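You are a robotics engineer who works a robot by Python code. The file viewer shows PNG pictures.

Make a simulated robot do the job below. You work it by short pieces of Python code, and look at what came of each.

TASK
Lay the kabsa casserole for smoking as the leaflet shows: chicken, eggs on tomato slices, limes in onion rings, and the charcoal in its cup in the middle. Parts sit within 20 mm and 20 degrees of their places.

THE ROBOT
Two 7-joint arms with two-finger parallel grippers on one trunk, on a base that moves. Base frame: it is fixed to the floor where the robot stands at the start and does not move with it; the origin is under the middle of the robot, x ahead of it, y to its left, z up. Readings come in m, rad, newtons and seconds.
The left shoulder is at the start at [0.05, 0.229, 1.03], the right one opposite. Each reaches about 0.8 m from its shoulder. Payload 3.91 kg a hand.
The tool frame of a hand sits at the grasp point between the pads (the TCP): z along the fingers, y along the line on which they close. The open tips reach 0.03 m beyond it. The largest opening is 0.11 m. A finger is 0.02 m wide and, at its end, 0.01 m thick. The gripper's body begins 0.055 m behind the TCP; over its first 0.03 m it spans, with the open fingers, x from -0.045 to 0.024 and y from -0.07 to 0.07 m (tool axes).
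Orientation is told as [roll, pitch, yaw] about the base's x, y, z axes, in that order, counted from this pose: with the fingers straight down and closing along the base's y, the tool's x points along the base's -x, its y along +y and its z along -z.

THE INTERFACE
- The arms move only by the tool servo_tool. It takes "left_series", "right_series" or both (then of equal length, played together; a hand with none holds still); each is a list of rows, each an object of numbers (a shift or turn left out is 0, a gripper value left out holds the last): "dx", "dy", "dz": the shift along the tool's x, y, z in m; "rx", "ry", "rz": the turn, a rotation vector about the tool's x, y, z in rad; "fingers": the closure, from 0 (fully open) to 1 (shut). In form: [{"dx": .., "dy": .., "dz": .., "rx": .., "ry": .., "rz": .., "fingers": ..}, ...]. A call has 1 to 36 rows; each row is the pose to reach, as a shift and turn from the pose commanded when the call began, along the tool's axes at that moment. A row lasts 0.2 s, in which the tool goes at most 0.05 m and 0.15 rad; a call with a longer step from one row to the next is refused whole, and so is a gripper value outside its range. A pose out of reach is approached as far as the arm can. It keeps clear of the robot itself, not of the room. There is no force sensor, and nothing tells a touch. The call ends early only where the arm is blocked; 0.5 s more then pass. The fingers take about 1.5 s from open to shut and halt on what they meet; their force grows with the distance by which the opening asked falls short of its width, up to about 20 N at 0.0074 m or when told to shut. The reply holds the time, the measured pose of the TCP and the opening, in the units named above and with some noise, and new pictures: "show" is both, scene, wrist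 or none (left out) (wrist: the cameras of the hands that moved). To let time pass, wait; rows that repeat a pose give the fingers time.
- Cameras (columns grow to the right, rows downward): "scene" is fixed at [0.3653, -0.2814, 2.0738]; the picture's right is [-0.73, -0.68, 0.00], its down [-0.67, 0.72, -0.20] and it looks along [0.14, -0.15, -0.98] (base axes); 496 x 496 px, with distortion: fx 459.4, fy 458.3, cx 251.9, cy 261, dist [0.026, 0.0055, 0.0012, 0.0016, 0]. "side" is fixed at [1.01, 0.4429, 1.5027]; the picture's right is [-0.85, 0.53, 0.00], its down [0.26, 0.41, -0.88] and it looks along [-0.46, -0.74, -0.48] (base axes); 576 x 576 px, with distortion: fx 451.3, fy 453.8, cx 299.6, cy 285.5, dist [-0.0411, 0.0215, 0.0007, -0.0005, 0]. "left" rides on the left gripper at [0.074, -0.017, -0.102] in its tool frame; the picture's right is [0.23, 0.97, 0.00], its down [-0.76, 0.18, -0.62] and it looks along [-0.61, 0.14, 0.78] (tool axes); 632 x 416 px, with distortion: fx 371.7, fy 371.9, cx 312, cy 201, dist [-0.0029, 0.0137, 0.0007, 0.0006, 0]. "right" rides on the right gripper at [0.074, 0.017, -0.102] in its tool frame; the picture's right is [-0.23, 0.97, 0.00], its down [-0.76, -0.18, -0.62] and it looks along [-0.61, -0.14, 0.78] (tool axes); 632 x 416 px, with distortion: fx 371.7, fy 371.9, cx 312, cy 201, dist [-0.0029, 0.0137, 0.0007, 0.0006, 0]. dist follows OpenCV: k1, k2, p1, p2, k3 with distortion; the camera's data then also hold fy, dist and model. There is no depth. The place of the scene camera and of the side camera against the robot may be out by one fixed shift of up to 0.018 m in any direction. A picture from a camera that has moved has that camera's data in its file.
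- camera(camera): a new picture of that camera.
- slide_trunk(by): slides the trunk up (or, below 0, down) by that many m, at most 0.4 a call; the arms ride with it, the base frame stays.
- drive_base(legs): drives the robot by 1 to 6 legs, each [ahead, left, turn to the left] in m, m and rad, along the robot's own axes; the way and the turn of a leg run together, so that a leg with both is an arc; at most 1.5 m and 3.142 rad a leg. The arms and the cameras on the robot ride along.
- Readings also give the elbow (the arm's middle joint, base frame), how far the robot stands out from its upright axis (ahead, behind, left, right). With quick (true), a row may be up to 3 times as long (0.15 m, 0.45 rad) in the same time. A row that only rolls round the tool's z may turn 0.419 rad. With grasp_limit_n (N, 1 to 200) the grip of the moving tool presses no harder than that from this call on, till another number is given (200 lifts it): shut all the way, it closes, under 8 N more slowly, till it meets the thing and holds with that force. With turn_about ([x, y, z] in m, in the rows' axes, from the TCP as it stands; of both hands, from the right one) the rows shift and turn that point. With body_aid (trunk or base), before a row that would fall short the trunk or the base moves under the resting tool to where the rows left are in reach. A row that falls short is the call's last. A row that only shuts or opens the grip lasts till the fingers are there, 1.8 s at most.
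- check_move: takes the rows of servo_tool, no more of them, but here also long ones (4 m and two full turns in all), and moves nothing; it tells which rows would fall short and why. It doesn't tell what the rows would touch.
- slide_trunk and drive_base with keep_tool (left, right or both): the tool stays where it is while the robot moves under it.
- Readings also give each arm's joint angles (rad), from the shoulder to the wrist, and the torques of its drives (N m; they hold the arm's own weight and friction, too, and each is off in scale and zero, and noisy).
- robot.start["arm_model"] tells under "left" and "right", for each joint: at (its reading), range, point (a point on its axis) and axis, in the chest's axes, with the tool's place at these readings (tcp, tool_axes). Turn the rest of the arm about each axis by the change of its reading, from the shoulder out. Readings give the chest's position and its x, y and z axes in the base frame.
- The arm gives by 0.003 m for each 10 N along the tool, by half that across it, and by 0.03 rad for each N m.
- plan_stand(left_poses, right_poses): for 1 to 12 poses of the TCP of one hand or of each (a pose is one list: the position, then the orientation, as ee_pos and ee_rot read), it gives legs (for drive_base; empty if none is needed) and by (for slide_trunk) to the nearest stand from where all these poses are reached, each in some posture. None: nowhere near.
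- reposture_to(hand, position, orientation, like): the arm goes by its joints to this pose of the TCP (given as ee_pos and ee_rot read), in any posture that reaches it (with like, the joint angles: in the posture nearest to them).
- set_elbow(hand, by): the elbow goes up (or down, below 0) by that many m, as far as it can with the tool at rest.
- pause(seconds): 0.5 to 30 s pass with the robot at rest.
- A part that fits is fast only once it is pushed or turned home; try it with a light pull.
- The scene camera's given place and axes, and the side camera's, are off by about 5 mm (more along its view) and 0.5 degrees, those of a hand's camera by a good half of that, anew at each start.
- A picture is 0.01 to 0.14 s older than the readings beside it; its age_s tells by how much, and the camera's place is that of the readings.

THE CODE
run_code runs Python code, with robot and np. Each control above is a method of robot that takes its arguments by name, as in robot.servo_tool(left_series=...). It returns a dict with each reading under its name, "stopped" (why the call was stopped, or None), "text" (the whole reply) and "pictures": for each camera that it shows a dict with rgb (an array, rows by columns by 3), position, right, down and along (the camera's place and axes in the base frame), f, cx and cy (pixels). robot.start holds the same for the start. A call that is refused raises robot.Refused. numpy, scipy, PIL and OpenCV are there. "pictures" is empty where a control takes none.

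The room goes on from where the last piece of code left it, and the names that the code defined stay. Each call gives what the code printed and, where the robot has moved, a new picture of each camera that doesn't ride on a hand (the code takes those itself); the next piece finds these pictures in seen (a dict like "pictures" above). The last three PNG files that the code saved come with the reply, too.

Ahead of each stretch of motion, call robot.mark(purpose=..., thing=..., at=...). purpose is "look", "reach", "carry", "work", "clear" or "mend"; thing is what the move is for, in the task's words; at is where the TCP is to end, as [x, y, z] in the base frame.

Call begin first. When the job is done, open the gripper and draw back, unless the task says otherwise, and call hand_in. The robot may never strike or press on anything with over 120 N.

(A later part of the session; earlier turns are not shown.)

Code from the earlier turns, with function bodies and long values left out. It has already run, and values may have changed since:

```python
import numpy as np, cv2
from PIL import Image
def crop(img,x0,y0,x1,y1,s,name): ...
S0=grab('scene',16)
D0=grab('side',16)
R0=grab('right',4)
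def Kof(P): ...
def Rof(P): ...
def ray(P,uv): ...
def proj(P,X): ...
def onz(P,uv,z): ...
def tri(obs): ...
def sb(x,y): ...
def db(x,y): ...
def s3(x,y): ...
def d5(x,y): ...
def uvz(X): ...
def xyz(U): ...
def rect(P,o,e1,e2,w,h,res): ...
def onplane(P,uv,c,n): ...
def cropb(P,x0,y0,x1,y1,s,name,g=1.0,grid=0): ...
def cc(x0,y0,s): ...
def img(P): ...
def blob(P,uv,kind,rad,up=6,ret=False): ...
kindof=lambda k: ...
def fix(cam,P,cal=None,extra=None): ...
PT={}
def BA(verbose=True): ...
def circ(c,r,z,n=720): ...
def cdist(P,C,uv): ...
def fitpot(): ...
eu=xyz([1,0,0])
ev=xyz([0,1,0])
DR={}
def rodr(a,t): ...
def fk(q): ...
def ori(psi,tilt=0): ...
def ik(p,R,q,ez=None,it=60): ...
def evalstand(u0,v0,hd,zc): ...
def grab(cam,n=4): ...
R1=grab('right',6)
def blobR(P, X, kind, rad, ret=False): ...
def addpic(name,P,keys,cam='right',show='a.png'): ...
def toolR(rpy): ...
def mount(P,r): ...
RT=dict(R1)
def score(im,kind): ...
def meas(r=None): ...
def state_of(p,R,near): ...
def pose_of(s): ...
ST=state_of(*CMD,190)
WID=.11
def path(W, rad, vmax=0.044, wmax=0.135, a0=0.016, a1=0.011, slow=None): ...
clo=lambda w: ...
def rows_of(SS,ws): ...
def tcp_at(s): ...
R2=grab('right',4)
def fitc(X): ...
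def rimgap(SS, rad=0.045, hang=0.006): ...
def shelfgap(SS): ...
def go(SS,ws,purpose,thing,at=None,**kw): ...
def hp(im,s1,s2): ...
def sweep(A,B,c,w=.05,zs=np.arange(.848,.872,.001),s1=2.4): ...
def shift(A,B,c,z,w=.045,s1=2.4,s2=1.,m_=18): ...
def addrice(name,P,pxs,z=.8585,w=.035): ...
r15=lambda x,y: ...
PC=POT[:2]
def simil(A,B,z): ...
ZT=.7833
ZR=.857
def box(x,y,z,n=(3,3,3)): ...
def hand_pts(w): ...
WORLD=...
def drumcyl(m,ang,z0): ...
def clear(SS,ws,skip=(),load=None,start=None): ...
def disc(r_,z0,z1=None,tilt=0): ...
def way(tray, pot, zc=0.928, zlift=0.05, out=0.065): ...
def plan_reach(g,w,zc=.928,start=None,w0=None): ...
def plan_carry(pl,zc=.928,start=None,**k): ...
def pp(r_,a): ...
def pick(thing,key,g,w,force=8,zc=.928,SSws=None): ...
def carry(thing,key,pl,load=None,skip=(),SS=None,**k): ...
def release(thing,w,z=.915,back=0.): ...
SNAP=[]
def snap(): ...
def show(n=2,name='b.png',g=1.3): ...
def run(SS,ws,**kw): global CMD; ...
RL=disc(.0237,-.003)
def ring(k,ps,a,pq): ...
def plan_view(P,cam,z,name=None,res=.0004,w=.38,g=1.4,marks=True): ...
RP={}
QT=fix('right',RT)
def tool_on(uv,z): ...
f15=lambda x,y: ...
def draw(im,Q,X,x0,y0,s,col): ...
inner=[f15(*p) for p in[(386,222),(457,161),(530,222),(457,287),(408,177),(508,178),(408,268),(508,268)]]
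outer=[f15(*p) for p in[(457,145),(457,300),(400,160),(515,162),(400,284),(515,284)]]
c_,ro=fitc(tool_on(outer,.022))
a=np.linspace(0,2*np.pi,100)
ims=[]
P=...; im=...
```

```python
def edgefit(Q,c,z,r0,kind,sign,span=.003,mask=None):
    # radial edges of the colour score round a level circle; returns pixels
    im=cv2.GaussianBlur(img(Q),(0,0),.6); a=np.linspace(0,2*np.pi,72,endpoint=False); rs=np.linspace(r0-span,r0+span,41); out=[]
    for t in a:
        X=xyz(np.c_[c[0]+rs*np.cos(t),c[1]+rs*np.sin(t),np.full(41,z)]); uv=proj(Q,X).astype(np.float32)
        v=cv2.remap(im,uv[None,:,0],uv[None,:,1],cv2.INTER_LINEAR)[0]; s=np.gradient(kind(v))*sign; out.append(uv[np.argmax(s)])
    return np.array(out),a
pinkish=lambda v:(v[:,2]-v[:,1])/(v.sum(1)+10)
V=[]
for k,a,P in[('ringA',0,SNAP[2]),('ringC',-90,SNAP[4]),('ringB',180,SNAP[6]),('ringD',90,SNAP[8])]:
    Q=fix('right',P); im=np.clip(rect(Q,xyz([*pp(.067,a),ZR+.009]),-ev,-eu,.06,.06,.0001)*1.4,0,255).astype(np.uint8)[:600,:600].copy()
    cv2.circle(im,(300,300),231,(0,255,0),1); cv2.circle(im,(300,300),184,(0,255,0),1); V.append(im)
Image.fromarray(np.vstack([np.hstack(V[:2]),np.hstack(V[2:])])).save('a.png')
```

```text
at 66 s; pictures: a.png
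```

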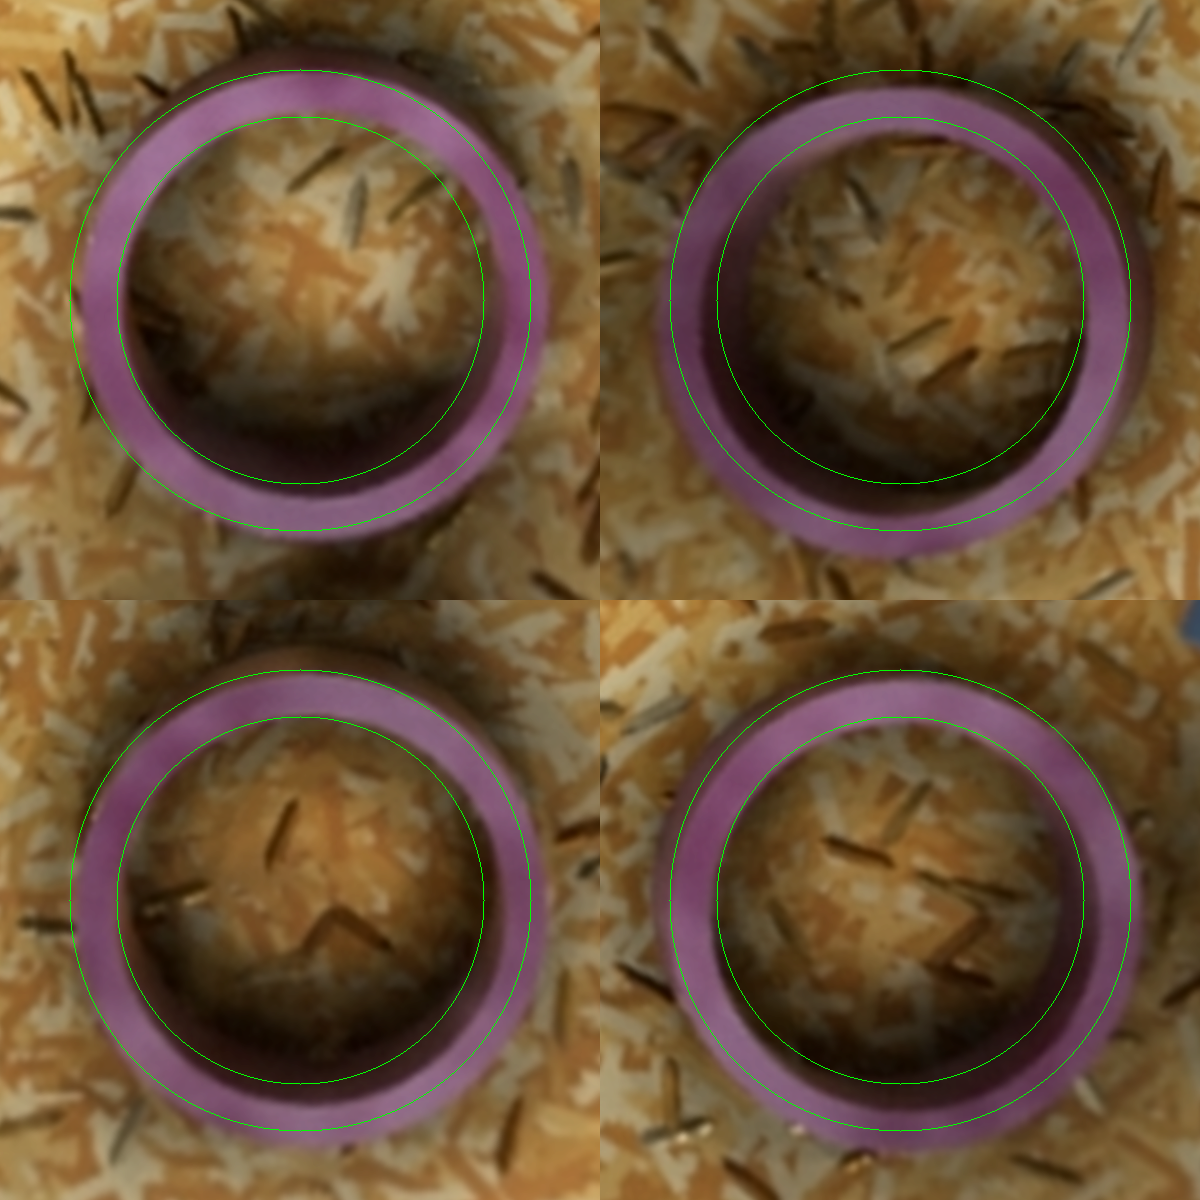

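```python
ZT=.782; ZR=.856
RP={0:pp(.067,0)+[-.0004,-.001],-90:pp(.067,-90)+[-.0017,.0005],180:pp(.067,180)+[-.001,-.0008],90:pp(.067,90)+[-.0013,-.0003]}
LIMES=[('limeA',112,-90,72),('limeB',45,0,32),('limeC',20,180,15),('limeD',45,90,55)]
LL=np.vstack([disc(.0155,.004),disc(.008,-.011)])
s0=ST.copy()
for k,ps,a,pq in LIMES:
    g=[*uvz(PT[k])[:2],.7935,ps,0]; pl=[*RP[a],.8675,pq,0]
    SS,ws=plan_reach(g,.048,start=s0); print(k,'reach',len(SS),clear(SS,ws,[k],start=s0))
    SS=plan_carry(pl,start=g,zc=.932); print('  carry',len(SS),clear(SS,[.042]*len(SS),[k,'ringA','ringB','ringC','ringD'],LL,start=g)); s0=np.array(pl); s0[2]=.915
r=pick('lime','limeA',[*uvz(PT['limeA'])[:2],.7935,112,0],.048); snap(); show(1)
```

```text
limeA reach 20 trayrim 12@19, drumA 14@18, tomA 15@19, pot 24@3, shelf 25
  carry 24 trayrim 13@0, drumA 14@1, tomA 18@0, pot 23@14, shelf 19
limeB reach 20 pot 26@5, cup 33@1, tomB 35@19, eggA 35@19, shelf 36
  carry 20 cup 18@18, pot 23@11, tomB 35@0, eggA 39@0, shelf 18
limeC reach 17 tomB 22@16, pot 25@4, eggA 26@15, eggB 28@16, shelf 27
  carry 18 eggA 23@0, pot 23@10, cup 25@16, tomB 25@0, shelf 66
limeD reach 15 trayrim 8@14, pot 23@3, eggB 24@13, eggC 30@14, shelf 74
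  carry 15 trayrim 10@0, cup 17@13, pot 23@8, eggB 24@0, shelf 28
reach clear: trayrim 12@19, drumA 14@18, tomA 15@19, pot 24@3, shelf 25
t 71.2 n 21 tip [  0.7794   0.4012   0.7934 111.8366   0.0573] err mm [ 0.1  1.2 -0.1] mrad [ 1. -1. -3.] w 0.0297 elbow [0.621 0.147 1.046] q [1.328, -0.037, -1.449, 0.757, -1.831, 1.482, -0.869] chest z 1.1165
at 71 s; pictures: scene, side, b.png
```

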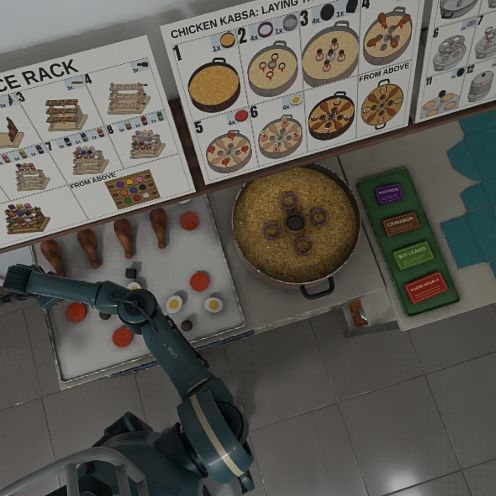

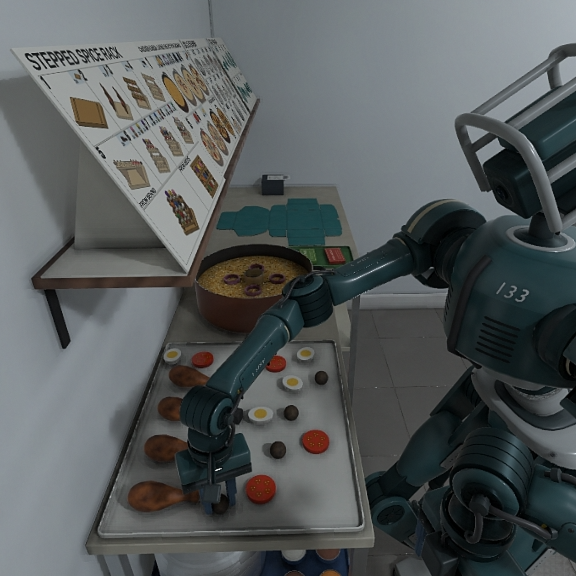

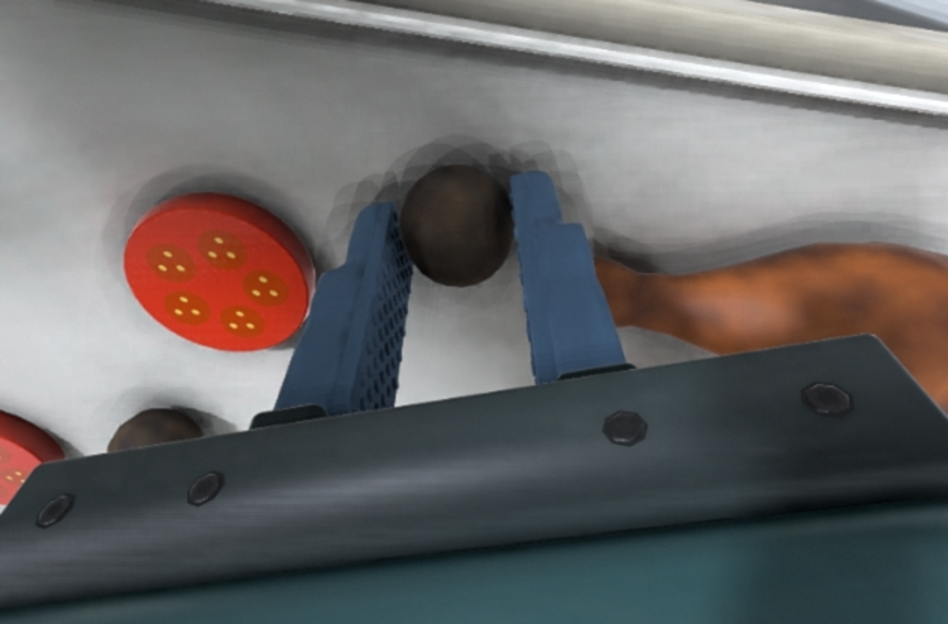

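```python
RINGK=['ringA','ringB','ringC','ringD']
r=carry('lime','limeA',[*RP[-90],.8678,72,0],LL,RINGK,zc=.93); snap(); assert r['right_width']>.027
release('lime',.046,.917); snap(); show(2); WORLD['limeA']=[(*RP[-90],.016,ZR+.033)]
```

```text
carry clear: trayrim 15@0, drumA 16@1, pot 21@14, cup 23@22, shelf 21
t 76.3 n 24 tip [ 0.7586 -0.3489  0.8693 72.13   -0.1719] err mm [-1.1 -0.2  1.5] mrad [-2.  5.  2.] w 0.0297 elbow [ 0.477 -0.254  1.103] q [1.175, 1.478, -1.218, 0.934, -1.578, 1.518, -1.52] chest z 1.1165
t 78.1 n 5 tip [ 0.7592 -0.3491  0.9174 71.7867 -0.1719] err mm [-0.6 -0.4  0.4] mrad [-3.  2. -4.] w 0.0455 elbow [ 0.479 -0.248  1.112] q [1.281, 1.473, -1.141, 0.925, -1.681, 1.669, -1.518] chest z 1.1165
at 78 s; pictures: scene, side, b.png
```

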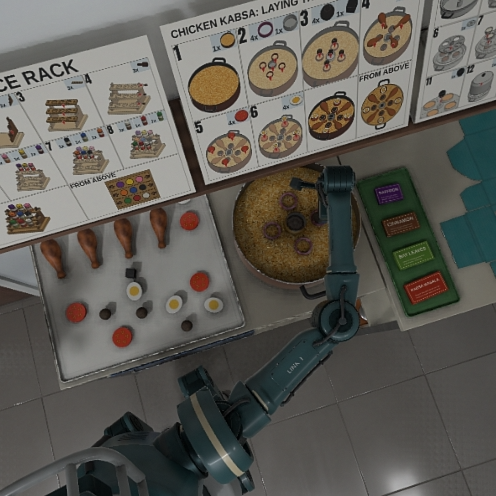

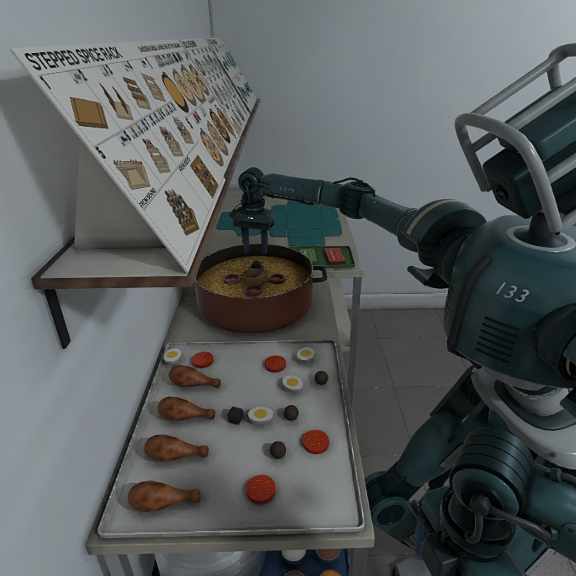

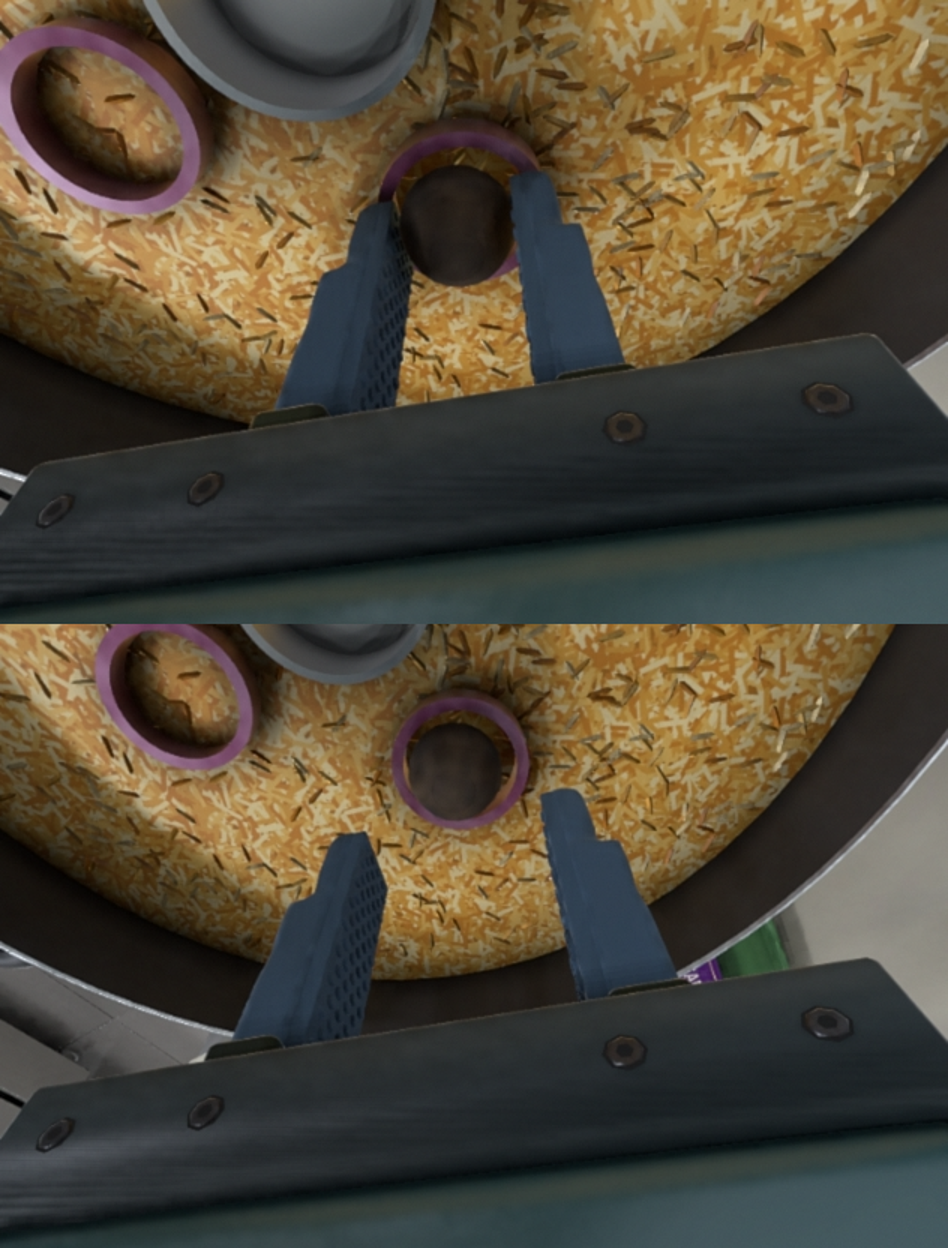

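```python
for a in RP: RP[a]=(RP[a]+pp(.067,a))/2
def lime(k,ps,a,pq):
    r=pick('lime',k,[*uvz(PT[k])[:2],.7935,ps,0],.048); snap(); assert .027<r['right_width']<.033
    r=carry('lime',k,[*RP[a],.8673,pq,0],LL,RINGK,zc=.93); assert r['right_width']>.027
    release('lime',.046,.917); snap(); WORLD[k]=[(*RP[a],.016,ZR+.033)]
lime('limeB',50,0,32); lime('limeC',20,180,15); show(4)
```

```text
reach clear: pot 27@5, limeA 29@0, tomB 32@19, cup 35@1, shelf 34
t 83.6 n 21 tip [ 0.6822  0.2869  0.7946 50.0149  0.1719] err mm [0.4 0.  1.1] mrad [ 4. -0.  0.] w 0.0297 elbow [ 0.637 -0.011  1.02 ] q [1.236, 0.471, -1.456, 1.682, -1.871, 1.562, 0.614] chest z 1.1132
carry clear: cup 20@18, pot 21@11, tomB 33@0, tomA 42@0, shelf 20
t 87.9 n 20 tip [ 0.8294 -0.2848  0.869  31.9089  0.1146] err mm [ 1.  -2.2  1.7] mrad [ 0. -2. -2.] w 0.0296 elbow [ 0.537 -0.211  1.089] q [1.292, 1.236, -1.204, 0.784, -1.707, 1.578, -0.737] chest z 1.1148
t 89.5 n 5 tip [ 0.8303 -0.2834  0.9178 31.9089  0.1146] err mm [ 1.9 -0.8  0.8] mrad [ 0. -2. -2.] w 0.0466 elbow [ 0.54  -0.211  1.102] q [1.41, 1.236, -1.185, 0.791, -1.775, 1.698, -0.735] chest z 1.1148
reach clear: tomB 23@16, pot 25@4, eggA 26@15, limeB 28@0, shelf 26
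t 94.6 n 18 tip [ 0.6558  0.1903  0.7924 20.1526  0.2292] err mm [-0.5 -0.2 -1.1] mrad [ 0. -4.  3.] w 0.0298 elbow [ 0.609 -0.109  1.027] q [1.192, 0.794, -1.447, 1.998, -1.876, 1.543, 1.131] chest z 1.1094
carry clear: pot 21@10, eggA 23@0, cup 24@16, tomB 31@0, shelf 66
t 98.6 n 18 tip [ 0.6923 -0.2825  0.8681 14.767  -0.1146] err mm [-1.6  0.1  0.8] mrad [-1.  2. -4.] w 0.0296 elbow [ 0.396 -0.275  1.13 ] q [1.189, 1.768, -1.351, 1.518, -1.489, 1.421, -0.213] chest z 1.112
t 100.2 n 5 tip [ 0.695  -0.2824  0.9159 14.767   0.    ] err mm [ 1.   0.1 -1.1] mrad [ 0.  0. -4.] w 0.0457 elbow [ 0.393 -0.276  1.129] q [1.302, 1.77, -1.288, 1.518, -1.52, 1.592, -0.209] chest z 1.1127
at 100 s; pictures: scene, side, b.png
```

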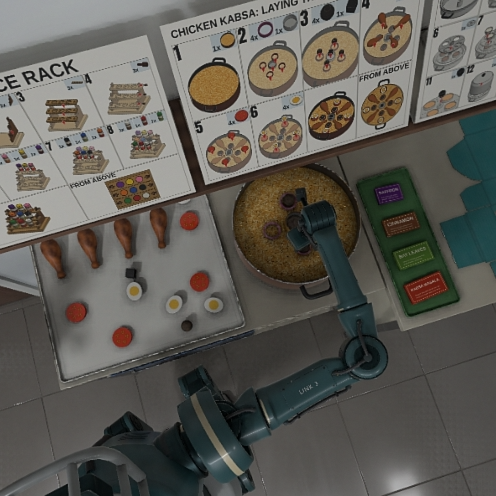

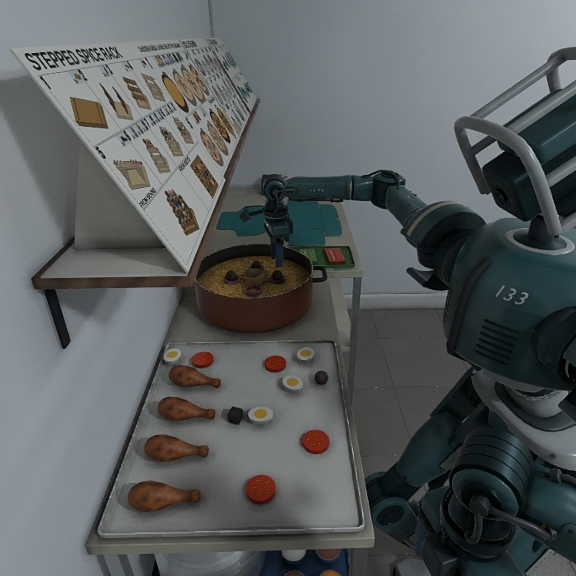

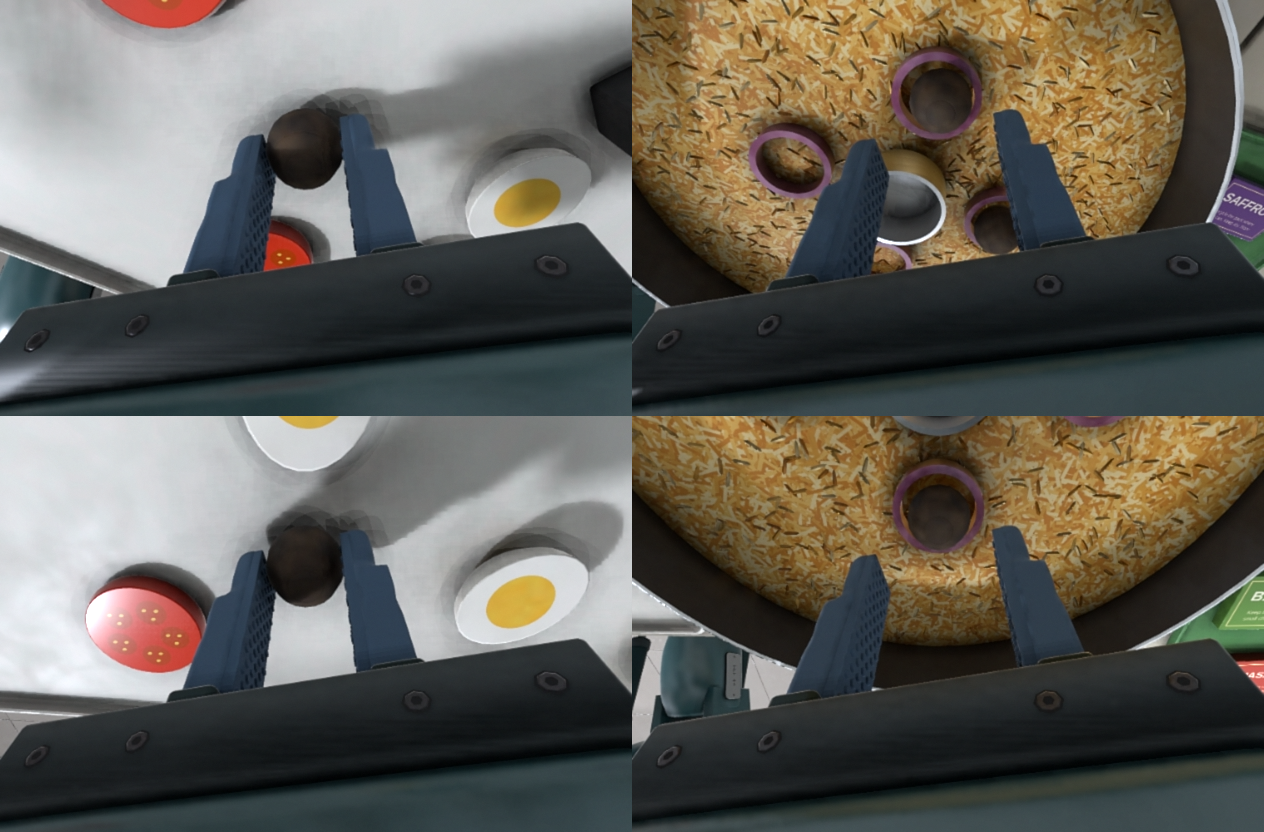

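```python
lime('limeD',28,90,52); show(2)
V=[]
for P in(R1,SNAP[3],SNAP[0]):
    im=rect(fix('right',P),xyz([*uvz(PT['coal'])[:2],.8065]),-ev,-eu,.06,.06,.00012)[:500,:500]
    im=(np.clip(im/110.,0,1)**.8*255).astype(np.uint8).copy(); cv2.drawMarker(im,(250,250),(0,255,0),cv2.MARKER_CROSS,14,1); V.append(im)
Image.fromarray(np.hstack(V)).save('a.png'); print(uvz(PT['coal']))
```

```text
reach clear: trayrim 14@14, pot 25@3, limeC 28@0, eggC 31@14, shelf 73
t 105.0 n 16 tip [ 0.5866  0.0821  0.796  28.1172  0.2865] err mm [0.7 0.9 2.5] mrad [ 3. -4.  2.] w 0.0293 elbow [ 0.536 -0.211  1.06 ] q [1.143, 1.225, -1.504, 2.375, -1.918, 1.442, 0.97] chest z 1.1105
carry clear: cup 17@14, trayrim 18@0, pot 21@8, eggB 28@0, shelf 29
t 108.4 n 15 tip [ 0.7607 -0.216   0.8678 52.0768 -0.1146] err mm [-0.1 -0.7  0.5] mrad [0. 4. 1.] w 0.0295 elbow [ 0.464 -0.26   1.104] q [1.199, 1.522, -1.246, 1.438, -1.58, 1.525, -0.705] chest z 1.1105
t 110.2 n 5 tip [ 0.7612 -0.2151  0.9171 52.0771 -0.1146] err mm [0.4 0.2 0.1] mrad [-1.  2.  1.] w 0.0466 elbow [ 0.465 -0.257  1.105] q [1.271, 1.52, -1.162, 1.438, -1.599, 1.679, -0.703] chest z 1.1105
[0.7736 0.1931 0.7952]
at 110 s; pictures: scene, side, b.png, a.png
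```

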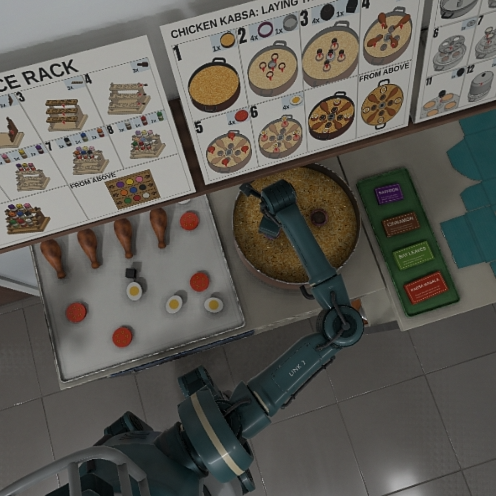

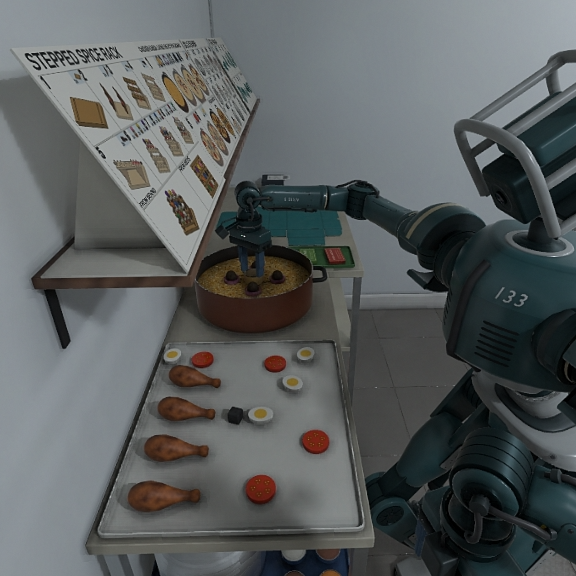

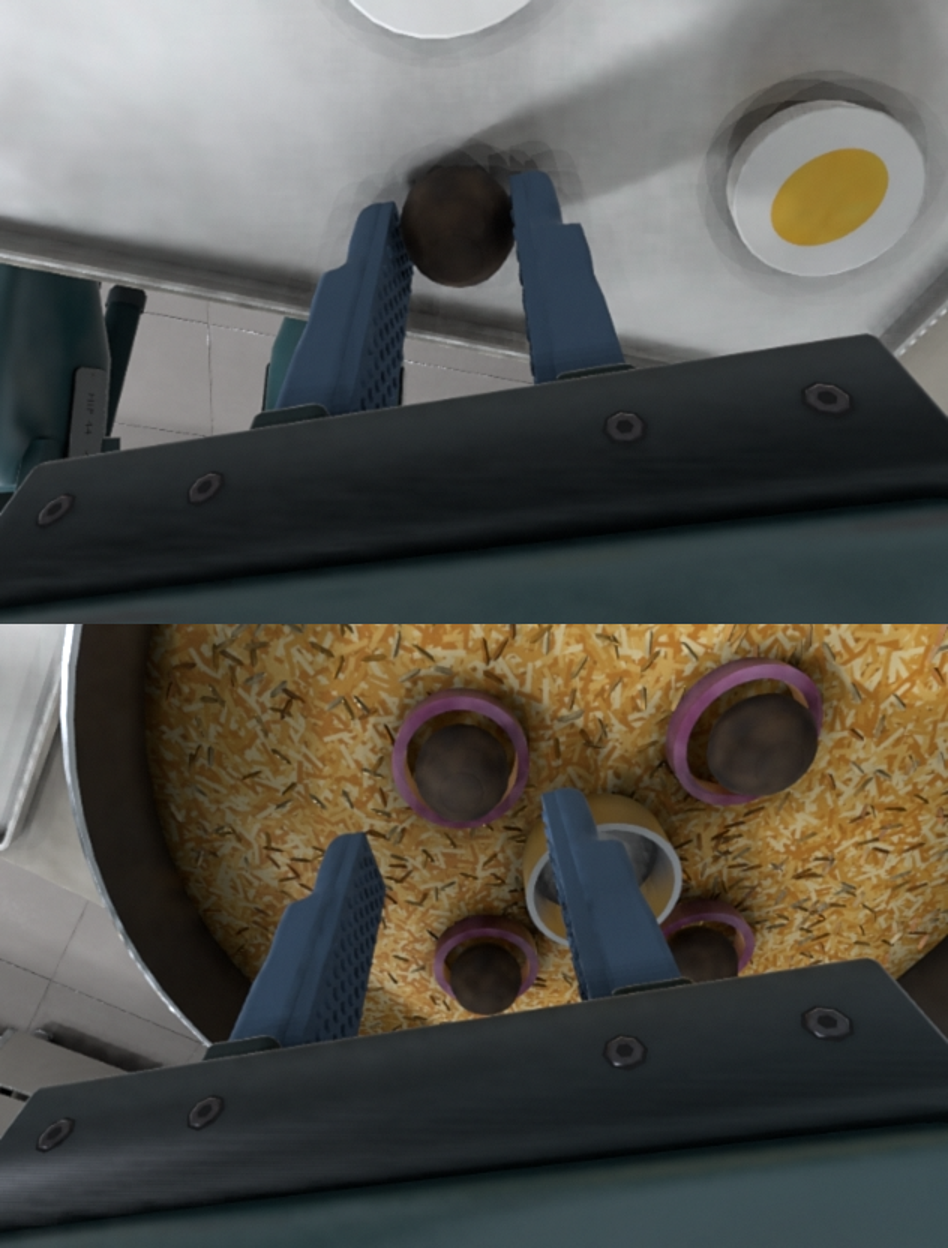

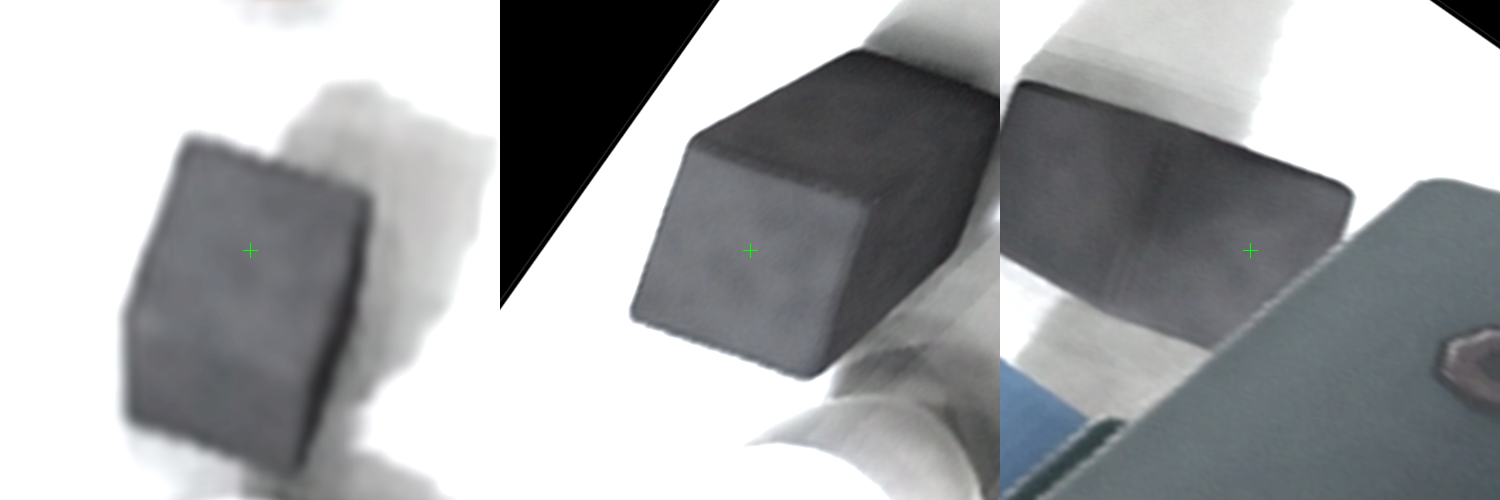

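```python
r=pick('charcoal','coal',[.7731,.1932,.8015,-19,0],.043); snap(); show(1)
```

```text
reach clear: eggA 14@14, pot 24@2, limeD 29@0, drumC 34@13, shelf 26
t 115.0 n 16 tip [  0.7728   0.1941   0.8014 -18.7505  -0.1719] err mm [-0.2  0.9 -0.1] mrad [-2.  4.  4.] w 0.0245 elbow [ 0.628 -0.067  1.018] q [1.213, 0.656, -1.306, 1.525, -1.852, 1.599, 1.447] chest z 1.1027
at 115 s; pictures: scene, side, b.png
```

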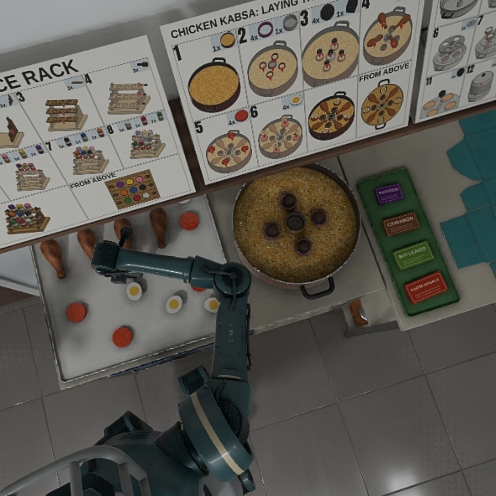

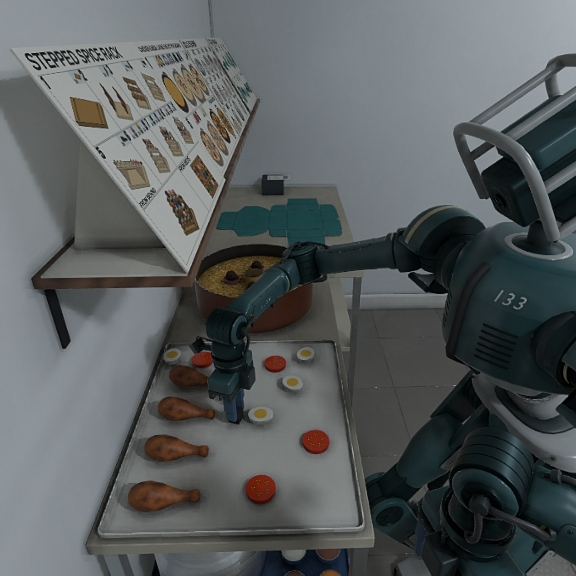

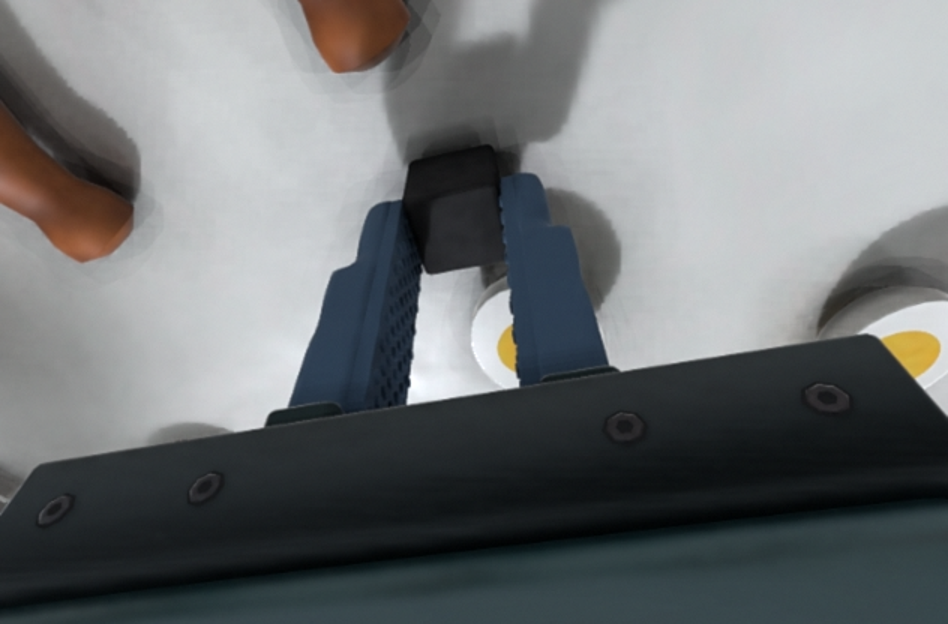

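```python
CL=box((-.012,.012),(-.012,.012),(.024,.05))
r=carry('charcoal','coal',[*PC,.8838,0,0],CL,['cup'],zc=.934); snap(); assert r['right_width']>.021
release('charcoal',.04,.917); snap(); show(2); WORLD['coal']=[(*PC,.016,ZR+.028)]
```

```text
carry clear: eggA 12@0, pot 16@9, limeD 25@12, ringC 27@16, shelf 17
t 118.9 n 17 tip [ 0.7619 -0.2821  0.8836 -0.1873 -0.1146] err mm [ 0.4  0.  -0.2] mrad [ 1.  2. -3.] w 0.0245 elbow [ 0.463 -0.257  1.098] q [1.152, 1.531, -1.129, 1.227, -1.593, 1.588, -0.014] chest z 1.1027
t 120.3 n 4 tip [ 0.7601 -0.2819  0.9173 -0.1872  0.    ] err mm [-1.4  0.2  0.3] mrad [ 1. -0. -3.] w 0.0404 elbow [ 0.464 -0.258  1.103] q [1.206, 1.527, -1.072, 1.227, -1.632, 1.693, -0.016] chest z 1.1027
at 120 s; pictures: scene, side, b.png
```

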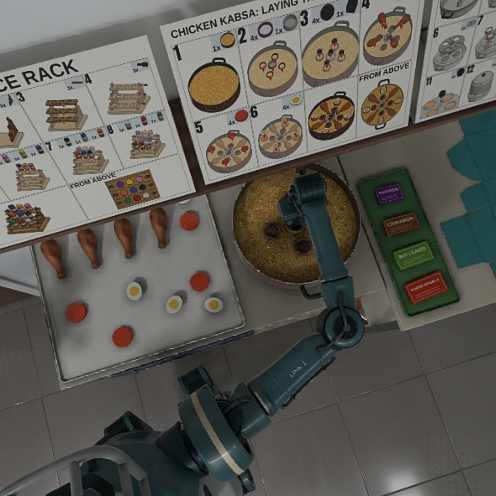

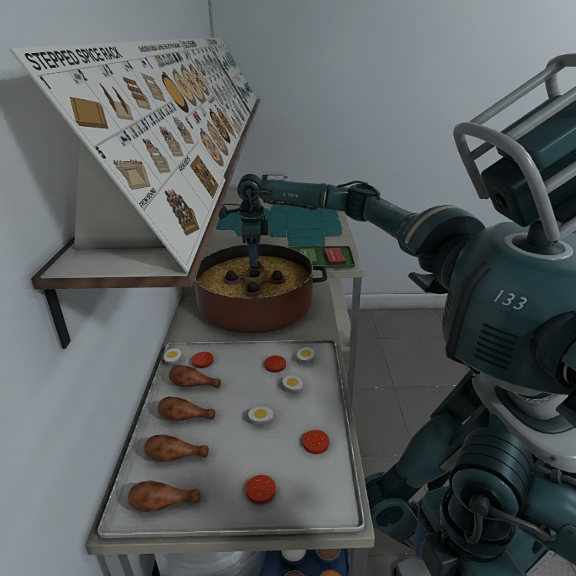

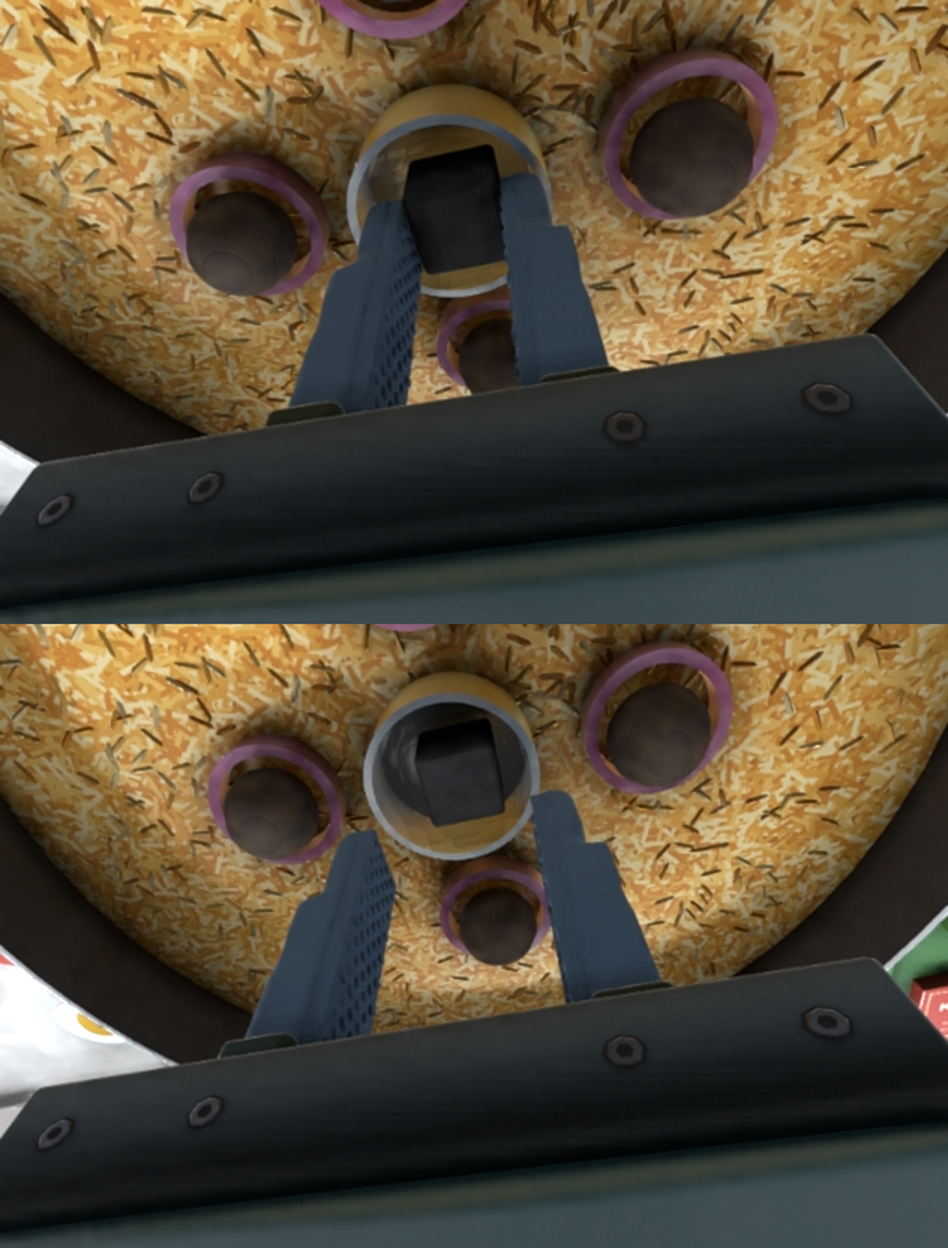

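```python
def drum_contour(P,cam,k):
    Q=fix(cam,P); im=img(P); s=cv2.resize(score(im,'drum'),None,fx=4,fy=4,interpolation=cv2.INTER_CUBIC)
    lum=cv2.resize(im[...,2],None,fx=4,fy=4,interpolation=cv2.INTER_CUBIC)
    m=((s>.17)&(lum<75)).astype(np.uint8); c=(proj(Q,xyz(DR[k][0]))[0]+.5)*4
    cs=[c_ for c_ in cv2.findContours(m,cv2.RETR_EXTERNAL,cv2.CHAIN_APPROX_NONE)[0] if cv2.pointPolygonTest(c_,(float(c[0]),float(c[1])),False)>0]
    return Q,((cs[0].reshape(-1,2)+.5)/4-.5)[::6]
CT=[]
for k in 'ABCD': CT.append((k,*drum_contour(D0,'side',k)))
for k in 'BCD':
    Q,c=drum_contour(R1,'right',k); c=c[c[:,1]<(290-c[:,0]*.108-3)]
    if k=='D': c=c[(c[:,0]>192)|(c[:,1]>240)]
    CT.append((k,Q,c))
for k in 'ABCD':
    try:
        Q,c=drum_contour(S0,'scene',k); X=uvz(onz(Q,c,.807)); c=c[(X[:,0]<.915)&(np.abs(X[:,1]-DR[k][0][1])<.035)]; CT.append((k,Q,c))
    except Exception as e: print(k,e)
from scipy.interpolate import PchipInterpolator as PI
SN=np.array([0,.02,.06,.14,.28,.42,.55,.68,.8,.87,.94,1.])
def drum_model(x,k):
    u,v,yaw=x[3*'ABCD'.index(k):][:3]; L,z,pit=x[12:15]; rs=x[15:]
    h=np.array([np.cos(yaw)*np.cos(pit),np.sin(yaw)*np.cos(pit),np.sin(pit)]); s=np.linspace(0,1,70)**1.3; rr=PI(SN,rs)(s)
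    e1_=np.array([-np.sin(yaw),np.cos(yaw),0]); e2_=np.cross(h,e1_); a=np.linspace(0,2*np.pi,40)
    C=np.array([u,v,z])-np.outer((s-.28)*L,h)
    return xyz(C[:,None]+rr[:,None,None]*(np.cos(a)[None,:,None]*e1_+np.sin(a)[None,:,None]*e2_))
def dres(x):
    out=[]
    for k,Q,c in CT:
        M=drum_model(x,k); q=proj(Q,M.reshape(-1,3)).reshape(70,40,2); o=c.min(0)-8; sz=((c.max(0)+8-o)*8).astype(int)+200; o=o-12
        m=np.zeros(sz[::-1],np.uint8)
        for i in range(69): cv2.fillConvexPoly(m,cv2.convexHull(((q[i:i+2].reshape(-1,2)-o)*8*16).astype(np.int32)),1,shift=4)
        d=(cv2.distanceTransform(1-m,cv2.DIST_L2,3)-cv2.distanceTransform(m,cv2.DIST_L2,3))/8; p=((c-o)*8).astype(np.float32)
        out.append(cv2.remap(d,p[None,:,0],p[None,:,1],cv2.INTER_LINEAR)[0])
    return np.concatenate(out)
x0=np.r_[np.ravel([[DR[k][0][0]+.001,DR[k][0][1]-.001,np.arctan2(*(DR[k][0]-DR[k][1])[1::-1])] for k in 'ABCD']),.12,.807,.17,[.004,.009,.015,.021,.0245,.022,.017,.011,.008,.009,.011,.006]]
st=np.r_[[.0006,.0006,.012]*4,.001,.0006,.012,[.0006]*12]; x=x0.copy()
for it in range(7):
    r0=dres(x); J=np.array([(dres(x+st*e)-dres(x-st*e))/2 for e in np.eye(len(x))]).T; w=1/np.sqrt(1+(r0/.7)**2)
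    x=x+st*np.linalg.solve((J*w[:,None]).T@J+.3*np.eye(len(x)),-(J*w[:,None]).T@r0)
print(np.sqrt((dres(x)**2).mean()),x[:12].reshape(4,3)*[1,1,57.3],x[12:15],x[15:]); DX=x
s=np.linspace(0,1,200); rr=PI(SN,x[15:])(s); print('com from meat end',(rr**2@s)/(rr**2).sum()*x[12],'widest',s[rr.argmax()]*x[12],'ref',.28*x[12])
im=R1['rgb'].copy(); im=cv2.resize(im,None,fx=4,fy=4)
for k in 'ABCD':
    for q in proj(fix('right',R1),drum_model(x,k)[::4].reshape(-1,3)): cv2.circle(im,tuple(((q+.5)*4).astype(int)),1,(0,255,0),-1)
Image.fromarray(im[640:1120,620:1900]).save('a.png')
```

```text
0.340872 [[ 0.9019  0.3891  6.3966]
 [ 0.9025  0.2853  1.3142]
 [ 0.9032  0.1819 -3.5809]
 [ 0.9034  0.0784 -8.4998]] [0.1188 0.806  0.1506] [0.0048 0.0097 0.0147 0.0206 0.0236 0.0217 0.0167 0.0116 0.0082 0.008  0.0107 0.0073]
com from meat end 0.044921747495690556 widest 0.0334435733111675 ref 0.03327635544461167
at 120 s; pictures: a.png
```

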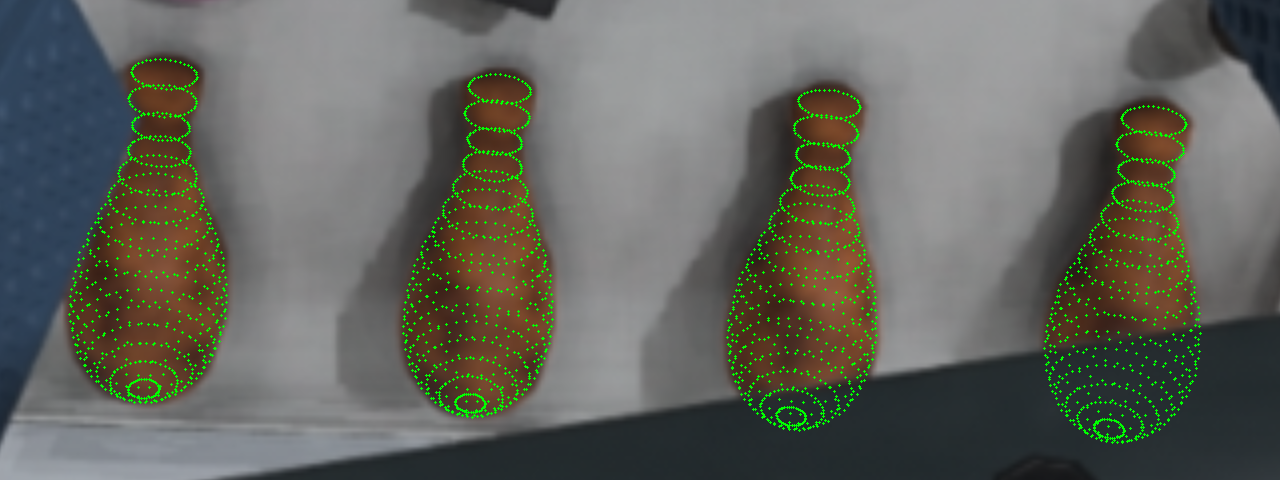

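```python
hv=lambda a: np.array([np.cos(np.radians(a)),np.sin(np.radians(a))])
def drum_grasp(m,yaw,tilt,z):
    # m: the thickest point; the pads' middle lies 4 mm toward the bone, the tips 11 mm past the axis
    t=np.radians(tilt); return np.r_[m+hv(yaw)*(-.004+.011*np.sin(t)),z+.024-.011*np.cos(t),yaw,tilt]
def drum_load(k,g):
    p,R=pose_of(g); return (drum_model(DX,k)[::6,::5].reshape(-1,3)-p)@R
DP={k:(DX[3*i:3*i+2],np.degrees(DX[3*i+2])) for i,k in enumerate('ABCD')}
for k in DP: WORLD['drum'+k]=drumcyl(*DP[k],ZT)
DRUMS=[('A',28,-45),('B',22,45),('C',15,135),('D',15,-135)]
def plan_reach(g,w,zc=.928,start=None,w0=None,**k):
    s0=np.array(ST if start is None else start); W,rad=way(g,s0,zc,**k)
    W=W[::-1]; rad=rad[::-1]; W.pop(1); rad.pop(0)
    SS=path(W,rad,a1=.008); n=len(SS); w0=WID if w0 is None else w0
    if abs(w-w0)<.0035: w=w0
    return SS,list(np.interp(np.arange(n),[0,max(n*.4,1)],[w0,w])) if abs(w-w0)>.03 else [w]*n
s0=ST.copy(); keep=dict(WORLD)
for k,t,a in DRUMS:
    g=drum_grasp(*DP[k],t,ZT); pl=drum_grasp(pp(.127,a),a,t,ZR+.0005)
    SS,ws=plan_reach(g,.064,start=s0,zlift=.065); print(k,'reach',len(SS),clear(SS,ws,['drum'+k],start=s0))
    SS=plan_carry(pl,start=g,zc=.936,zlift=.075); print('  carry',len(SS),clear(SS,[.06]*len(SS),['drum'+k],drum_load(k,g),start=g)); s0=np.array(pl); s0[2]=.922
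    WORLD['drum'+k]=drumcyl(pp(.127,a),a,ZR)
WORLD=keep
g=drum_grasp(*DP['A'],28,ZT); SS,ws=plan_reach(g,.064,zlift=.065); print(robot.check_move(right_series=rows_of(SS,ws))['text'])
```

```text
A reach 21 trayrim 3@20, pot 24@4, limeD 28@0, limeA 30@0, shelf 26
  carry 24 trayrim 5@0, pot 9@22, ringC 13@23, ringA 13@23, shelf 40
B reach 21 drumA 12@1, pot 23@5, limeB 30@3, drumC 31@20, shelf 45
  carry 18 pot 9@16, ringA 13@17, ringD 13@17, cup 19@17, shelf 30
C reach 15 drumB 13@0, wall 22@11, pot 23@2, drumD 31@13, shelf 38
  carry 25 pot 9@22, ringD 13@24, ringB 13@24, cup 19@24, shelf 28
D reach 24 drumC 14@1, tomD 17@23, wall 22@21, pot 25@6, shelf 34
  carry 23 pot 9@21, ringB 13@22, ringC 13@22, tomD 19@0, shelf 22
every row is in reach
at 120 s; pictures: scene, side
```

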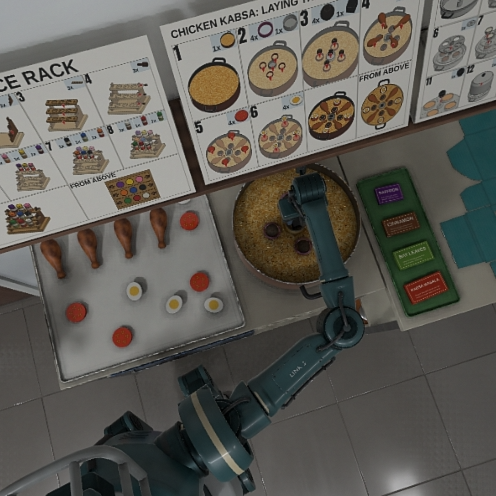

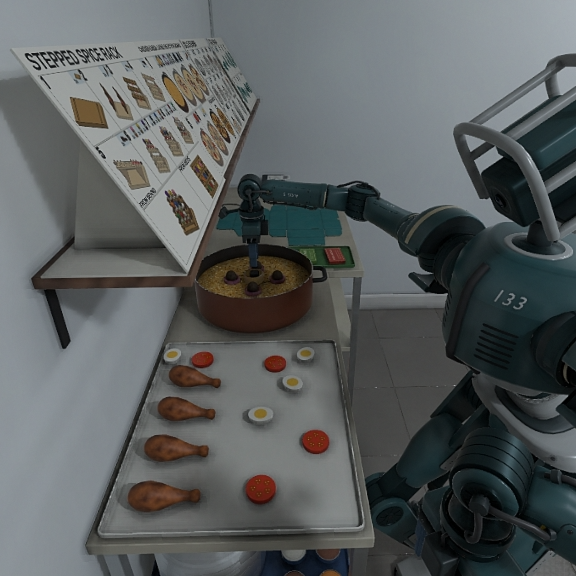

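```python
def pick_drum(k,t):
    g=drum_grasp(*DP[k],t,ZT); r=pick('chicken drumstick','drum'+k,g,.064,force=12,SSws=plan_reach(g,.064,zlift=.065,zc=.93)); snap(); return g,r
gA,r=pick_drum('A',28)
def overlay_drum(P,k,name='b.png'):
    im=cv2.resize(np.clip(P['f32']*1.3,0,255).astype(np.uint8),None,fx=2,fy=2)
    for q in proj(fix('right',P),drum_model(DX,k)[::5].reshape(-1,3)): cv2.circle(im,tuple(((q+.5)*2).astype(int)),1,(0,255,0),-1)
    Image.fromarray(im).save(name)
overlay_drum(SNAP[-1],'A')
```

```text
reach clear: trayrim 3@20, pot 26@4, limeD 28@0, limeA 30@0, shelf 24
t 126.2 n 22 tip [ 0.9031  0.3889  0.7942  6.7525 28.0176] err mm [ 0.1 -0.3 -2.1] mrad [-3. -1.  6.] w 0.0457 elbow [0.623 0.139 1.025] q [1.293, -0.012, -1.395, 0.705, -2.293, 1.18, 0.983] chest z 1.1063
at 126 s; pictures: scene, side, b.png
```

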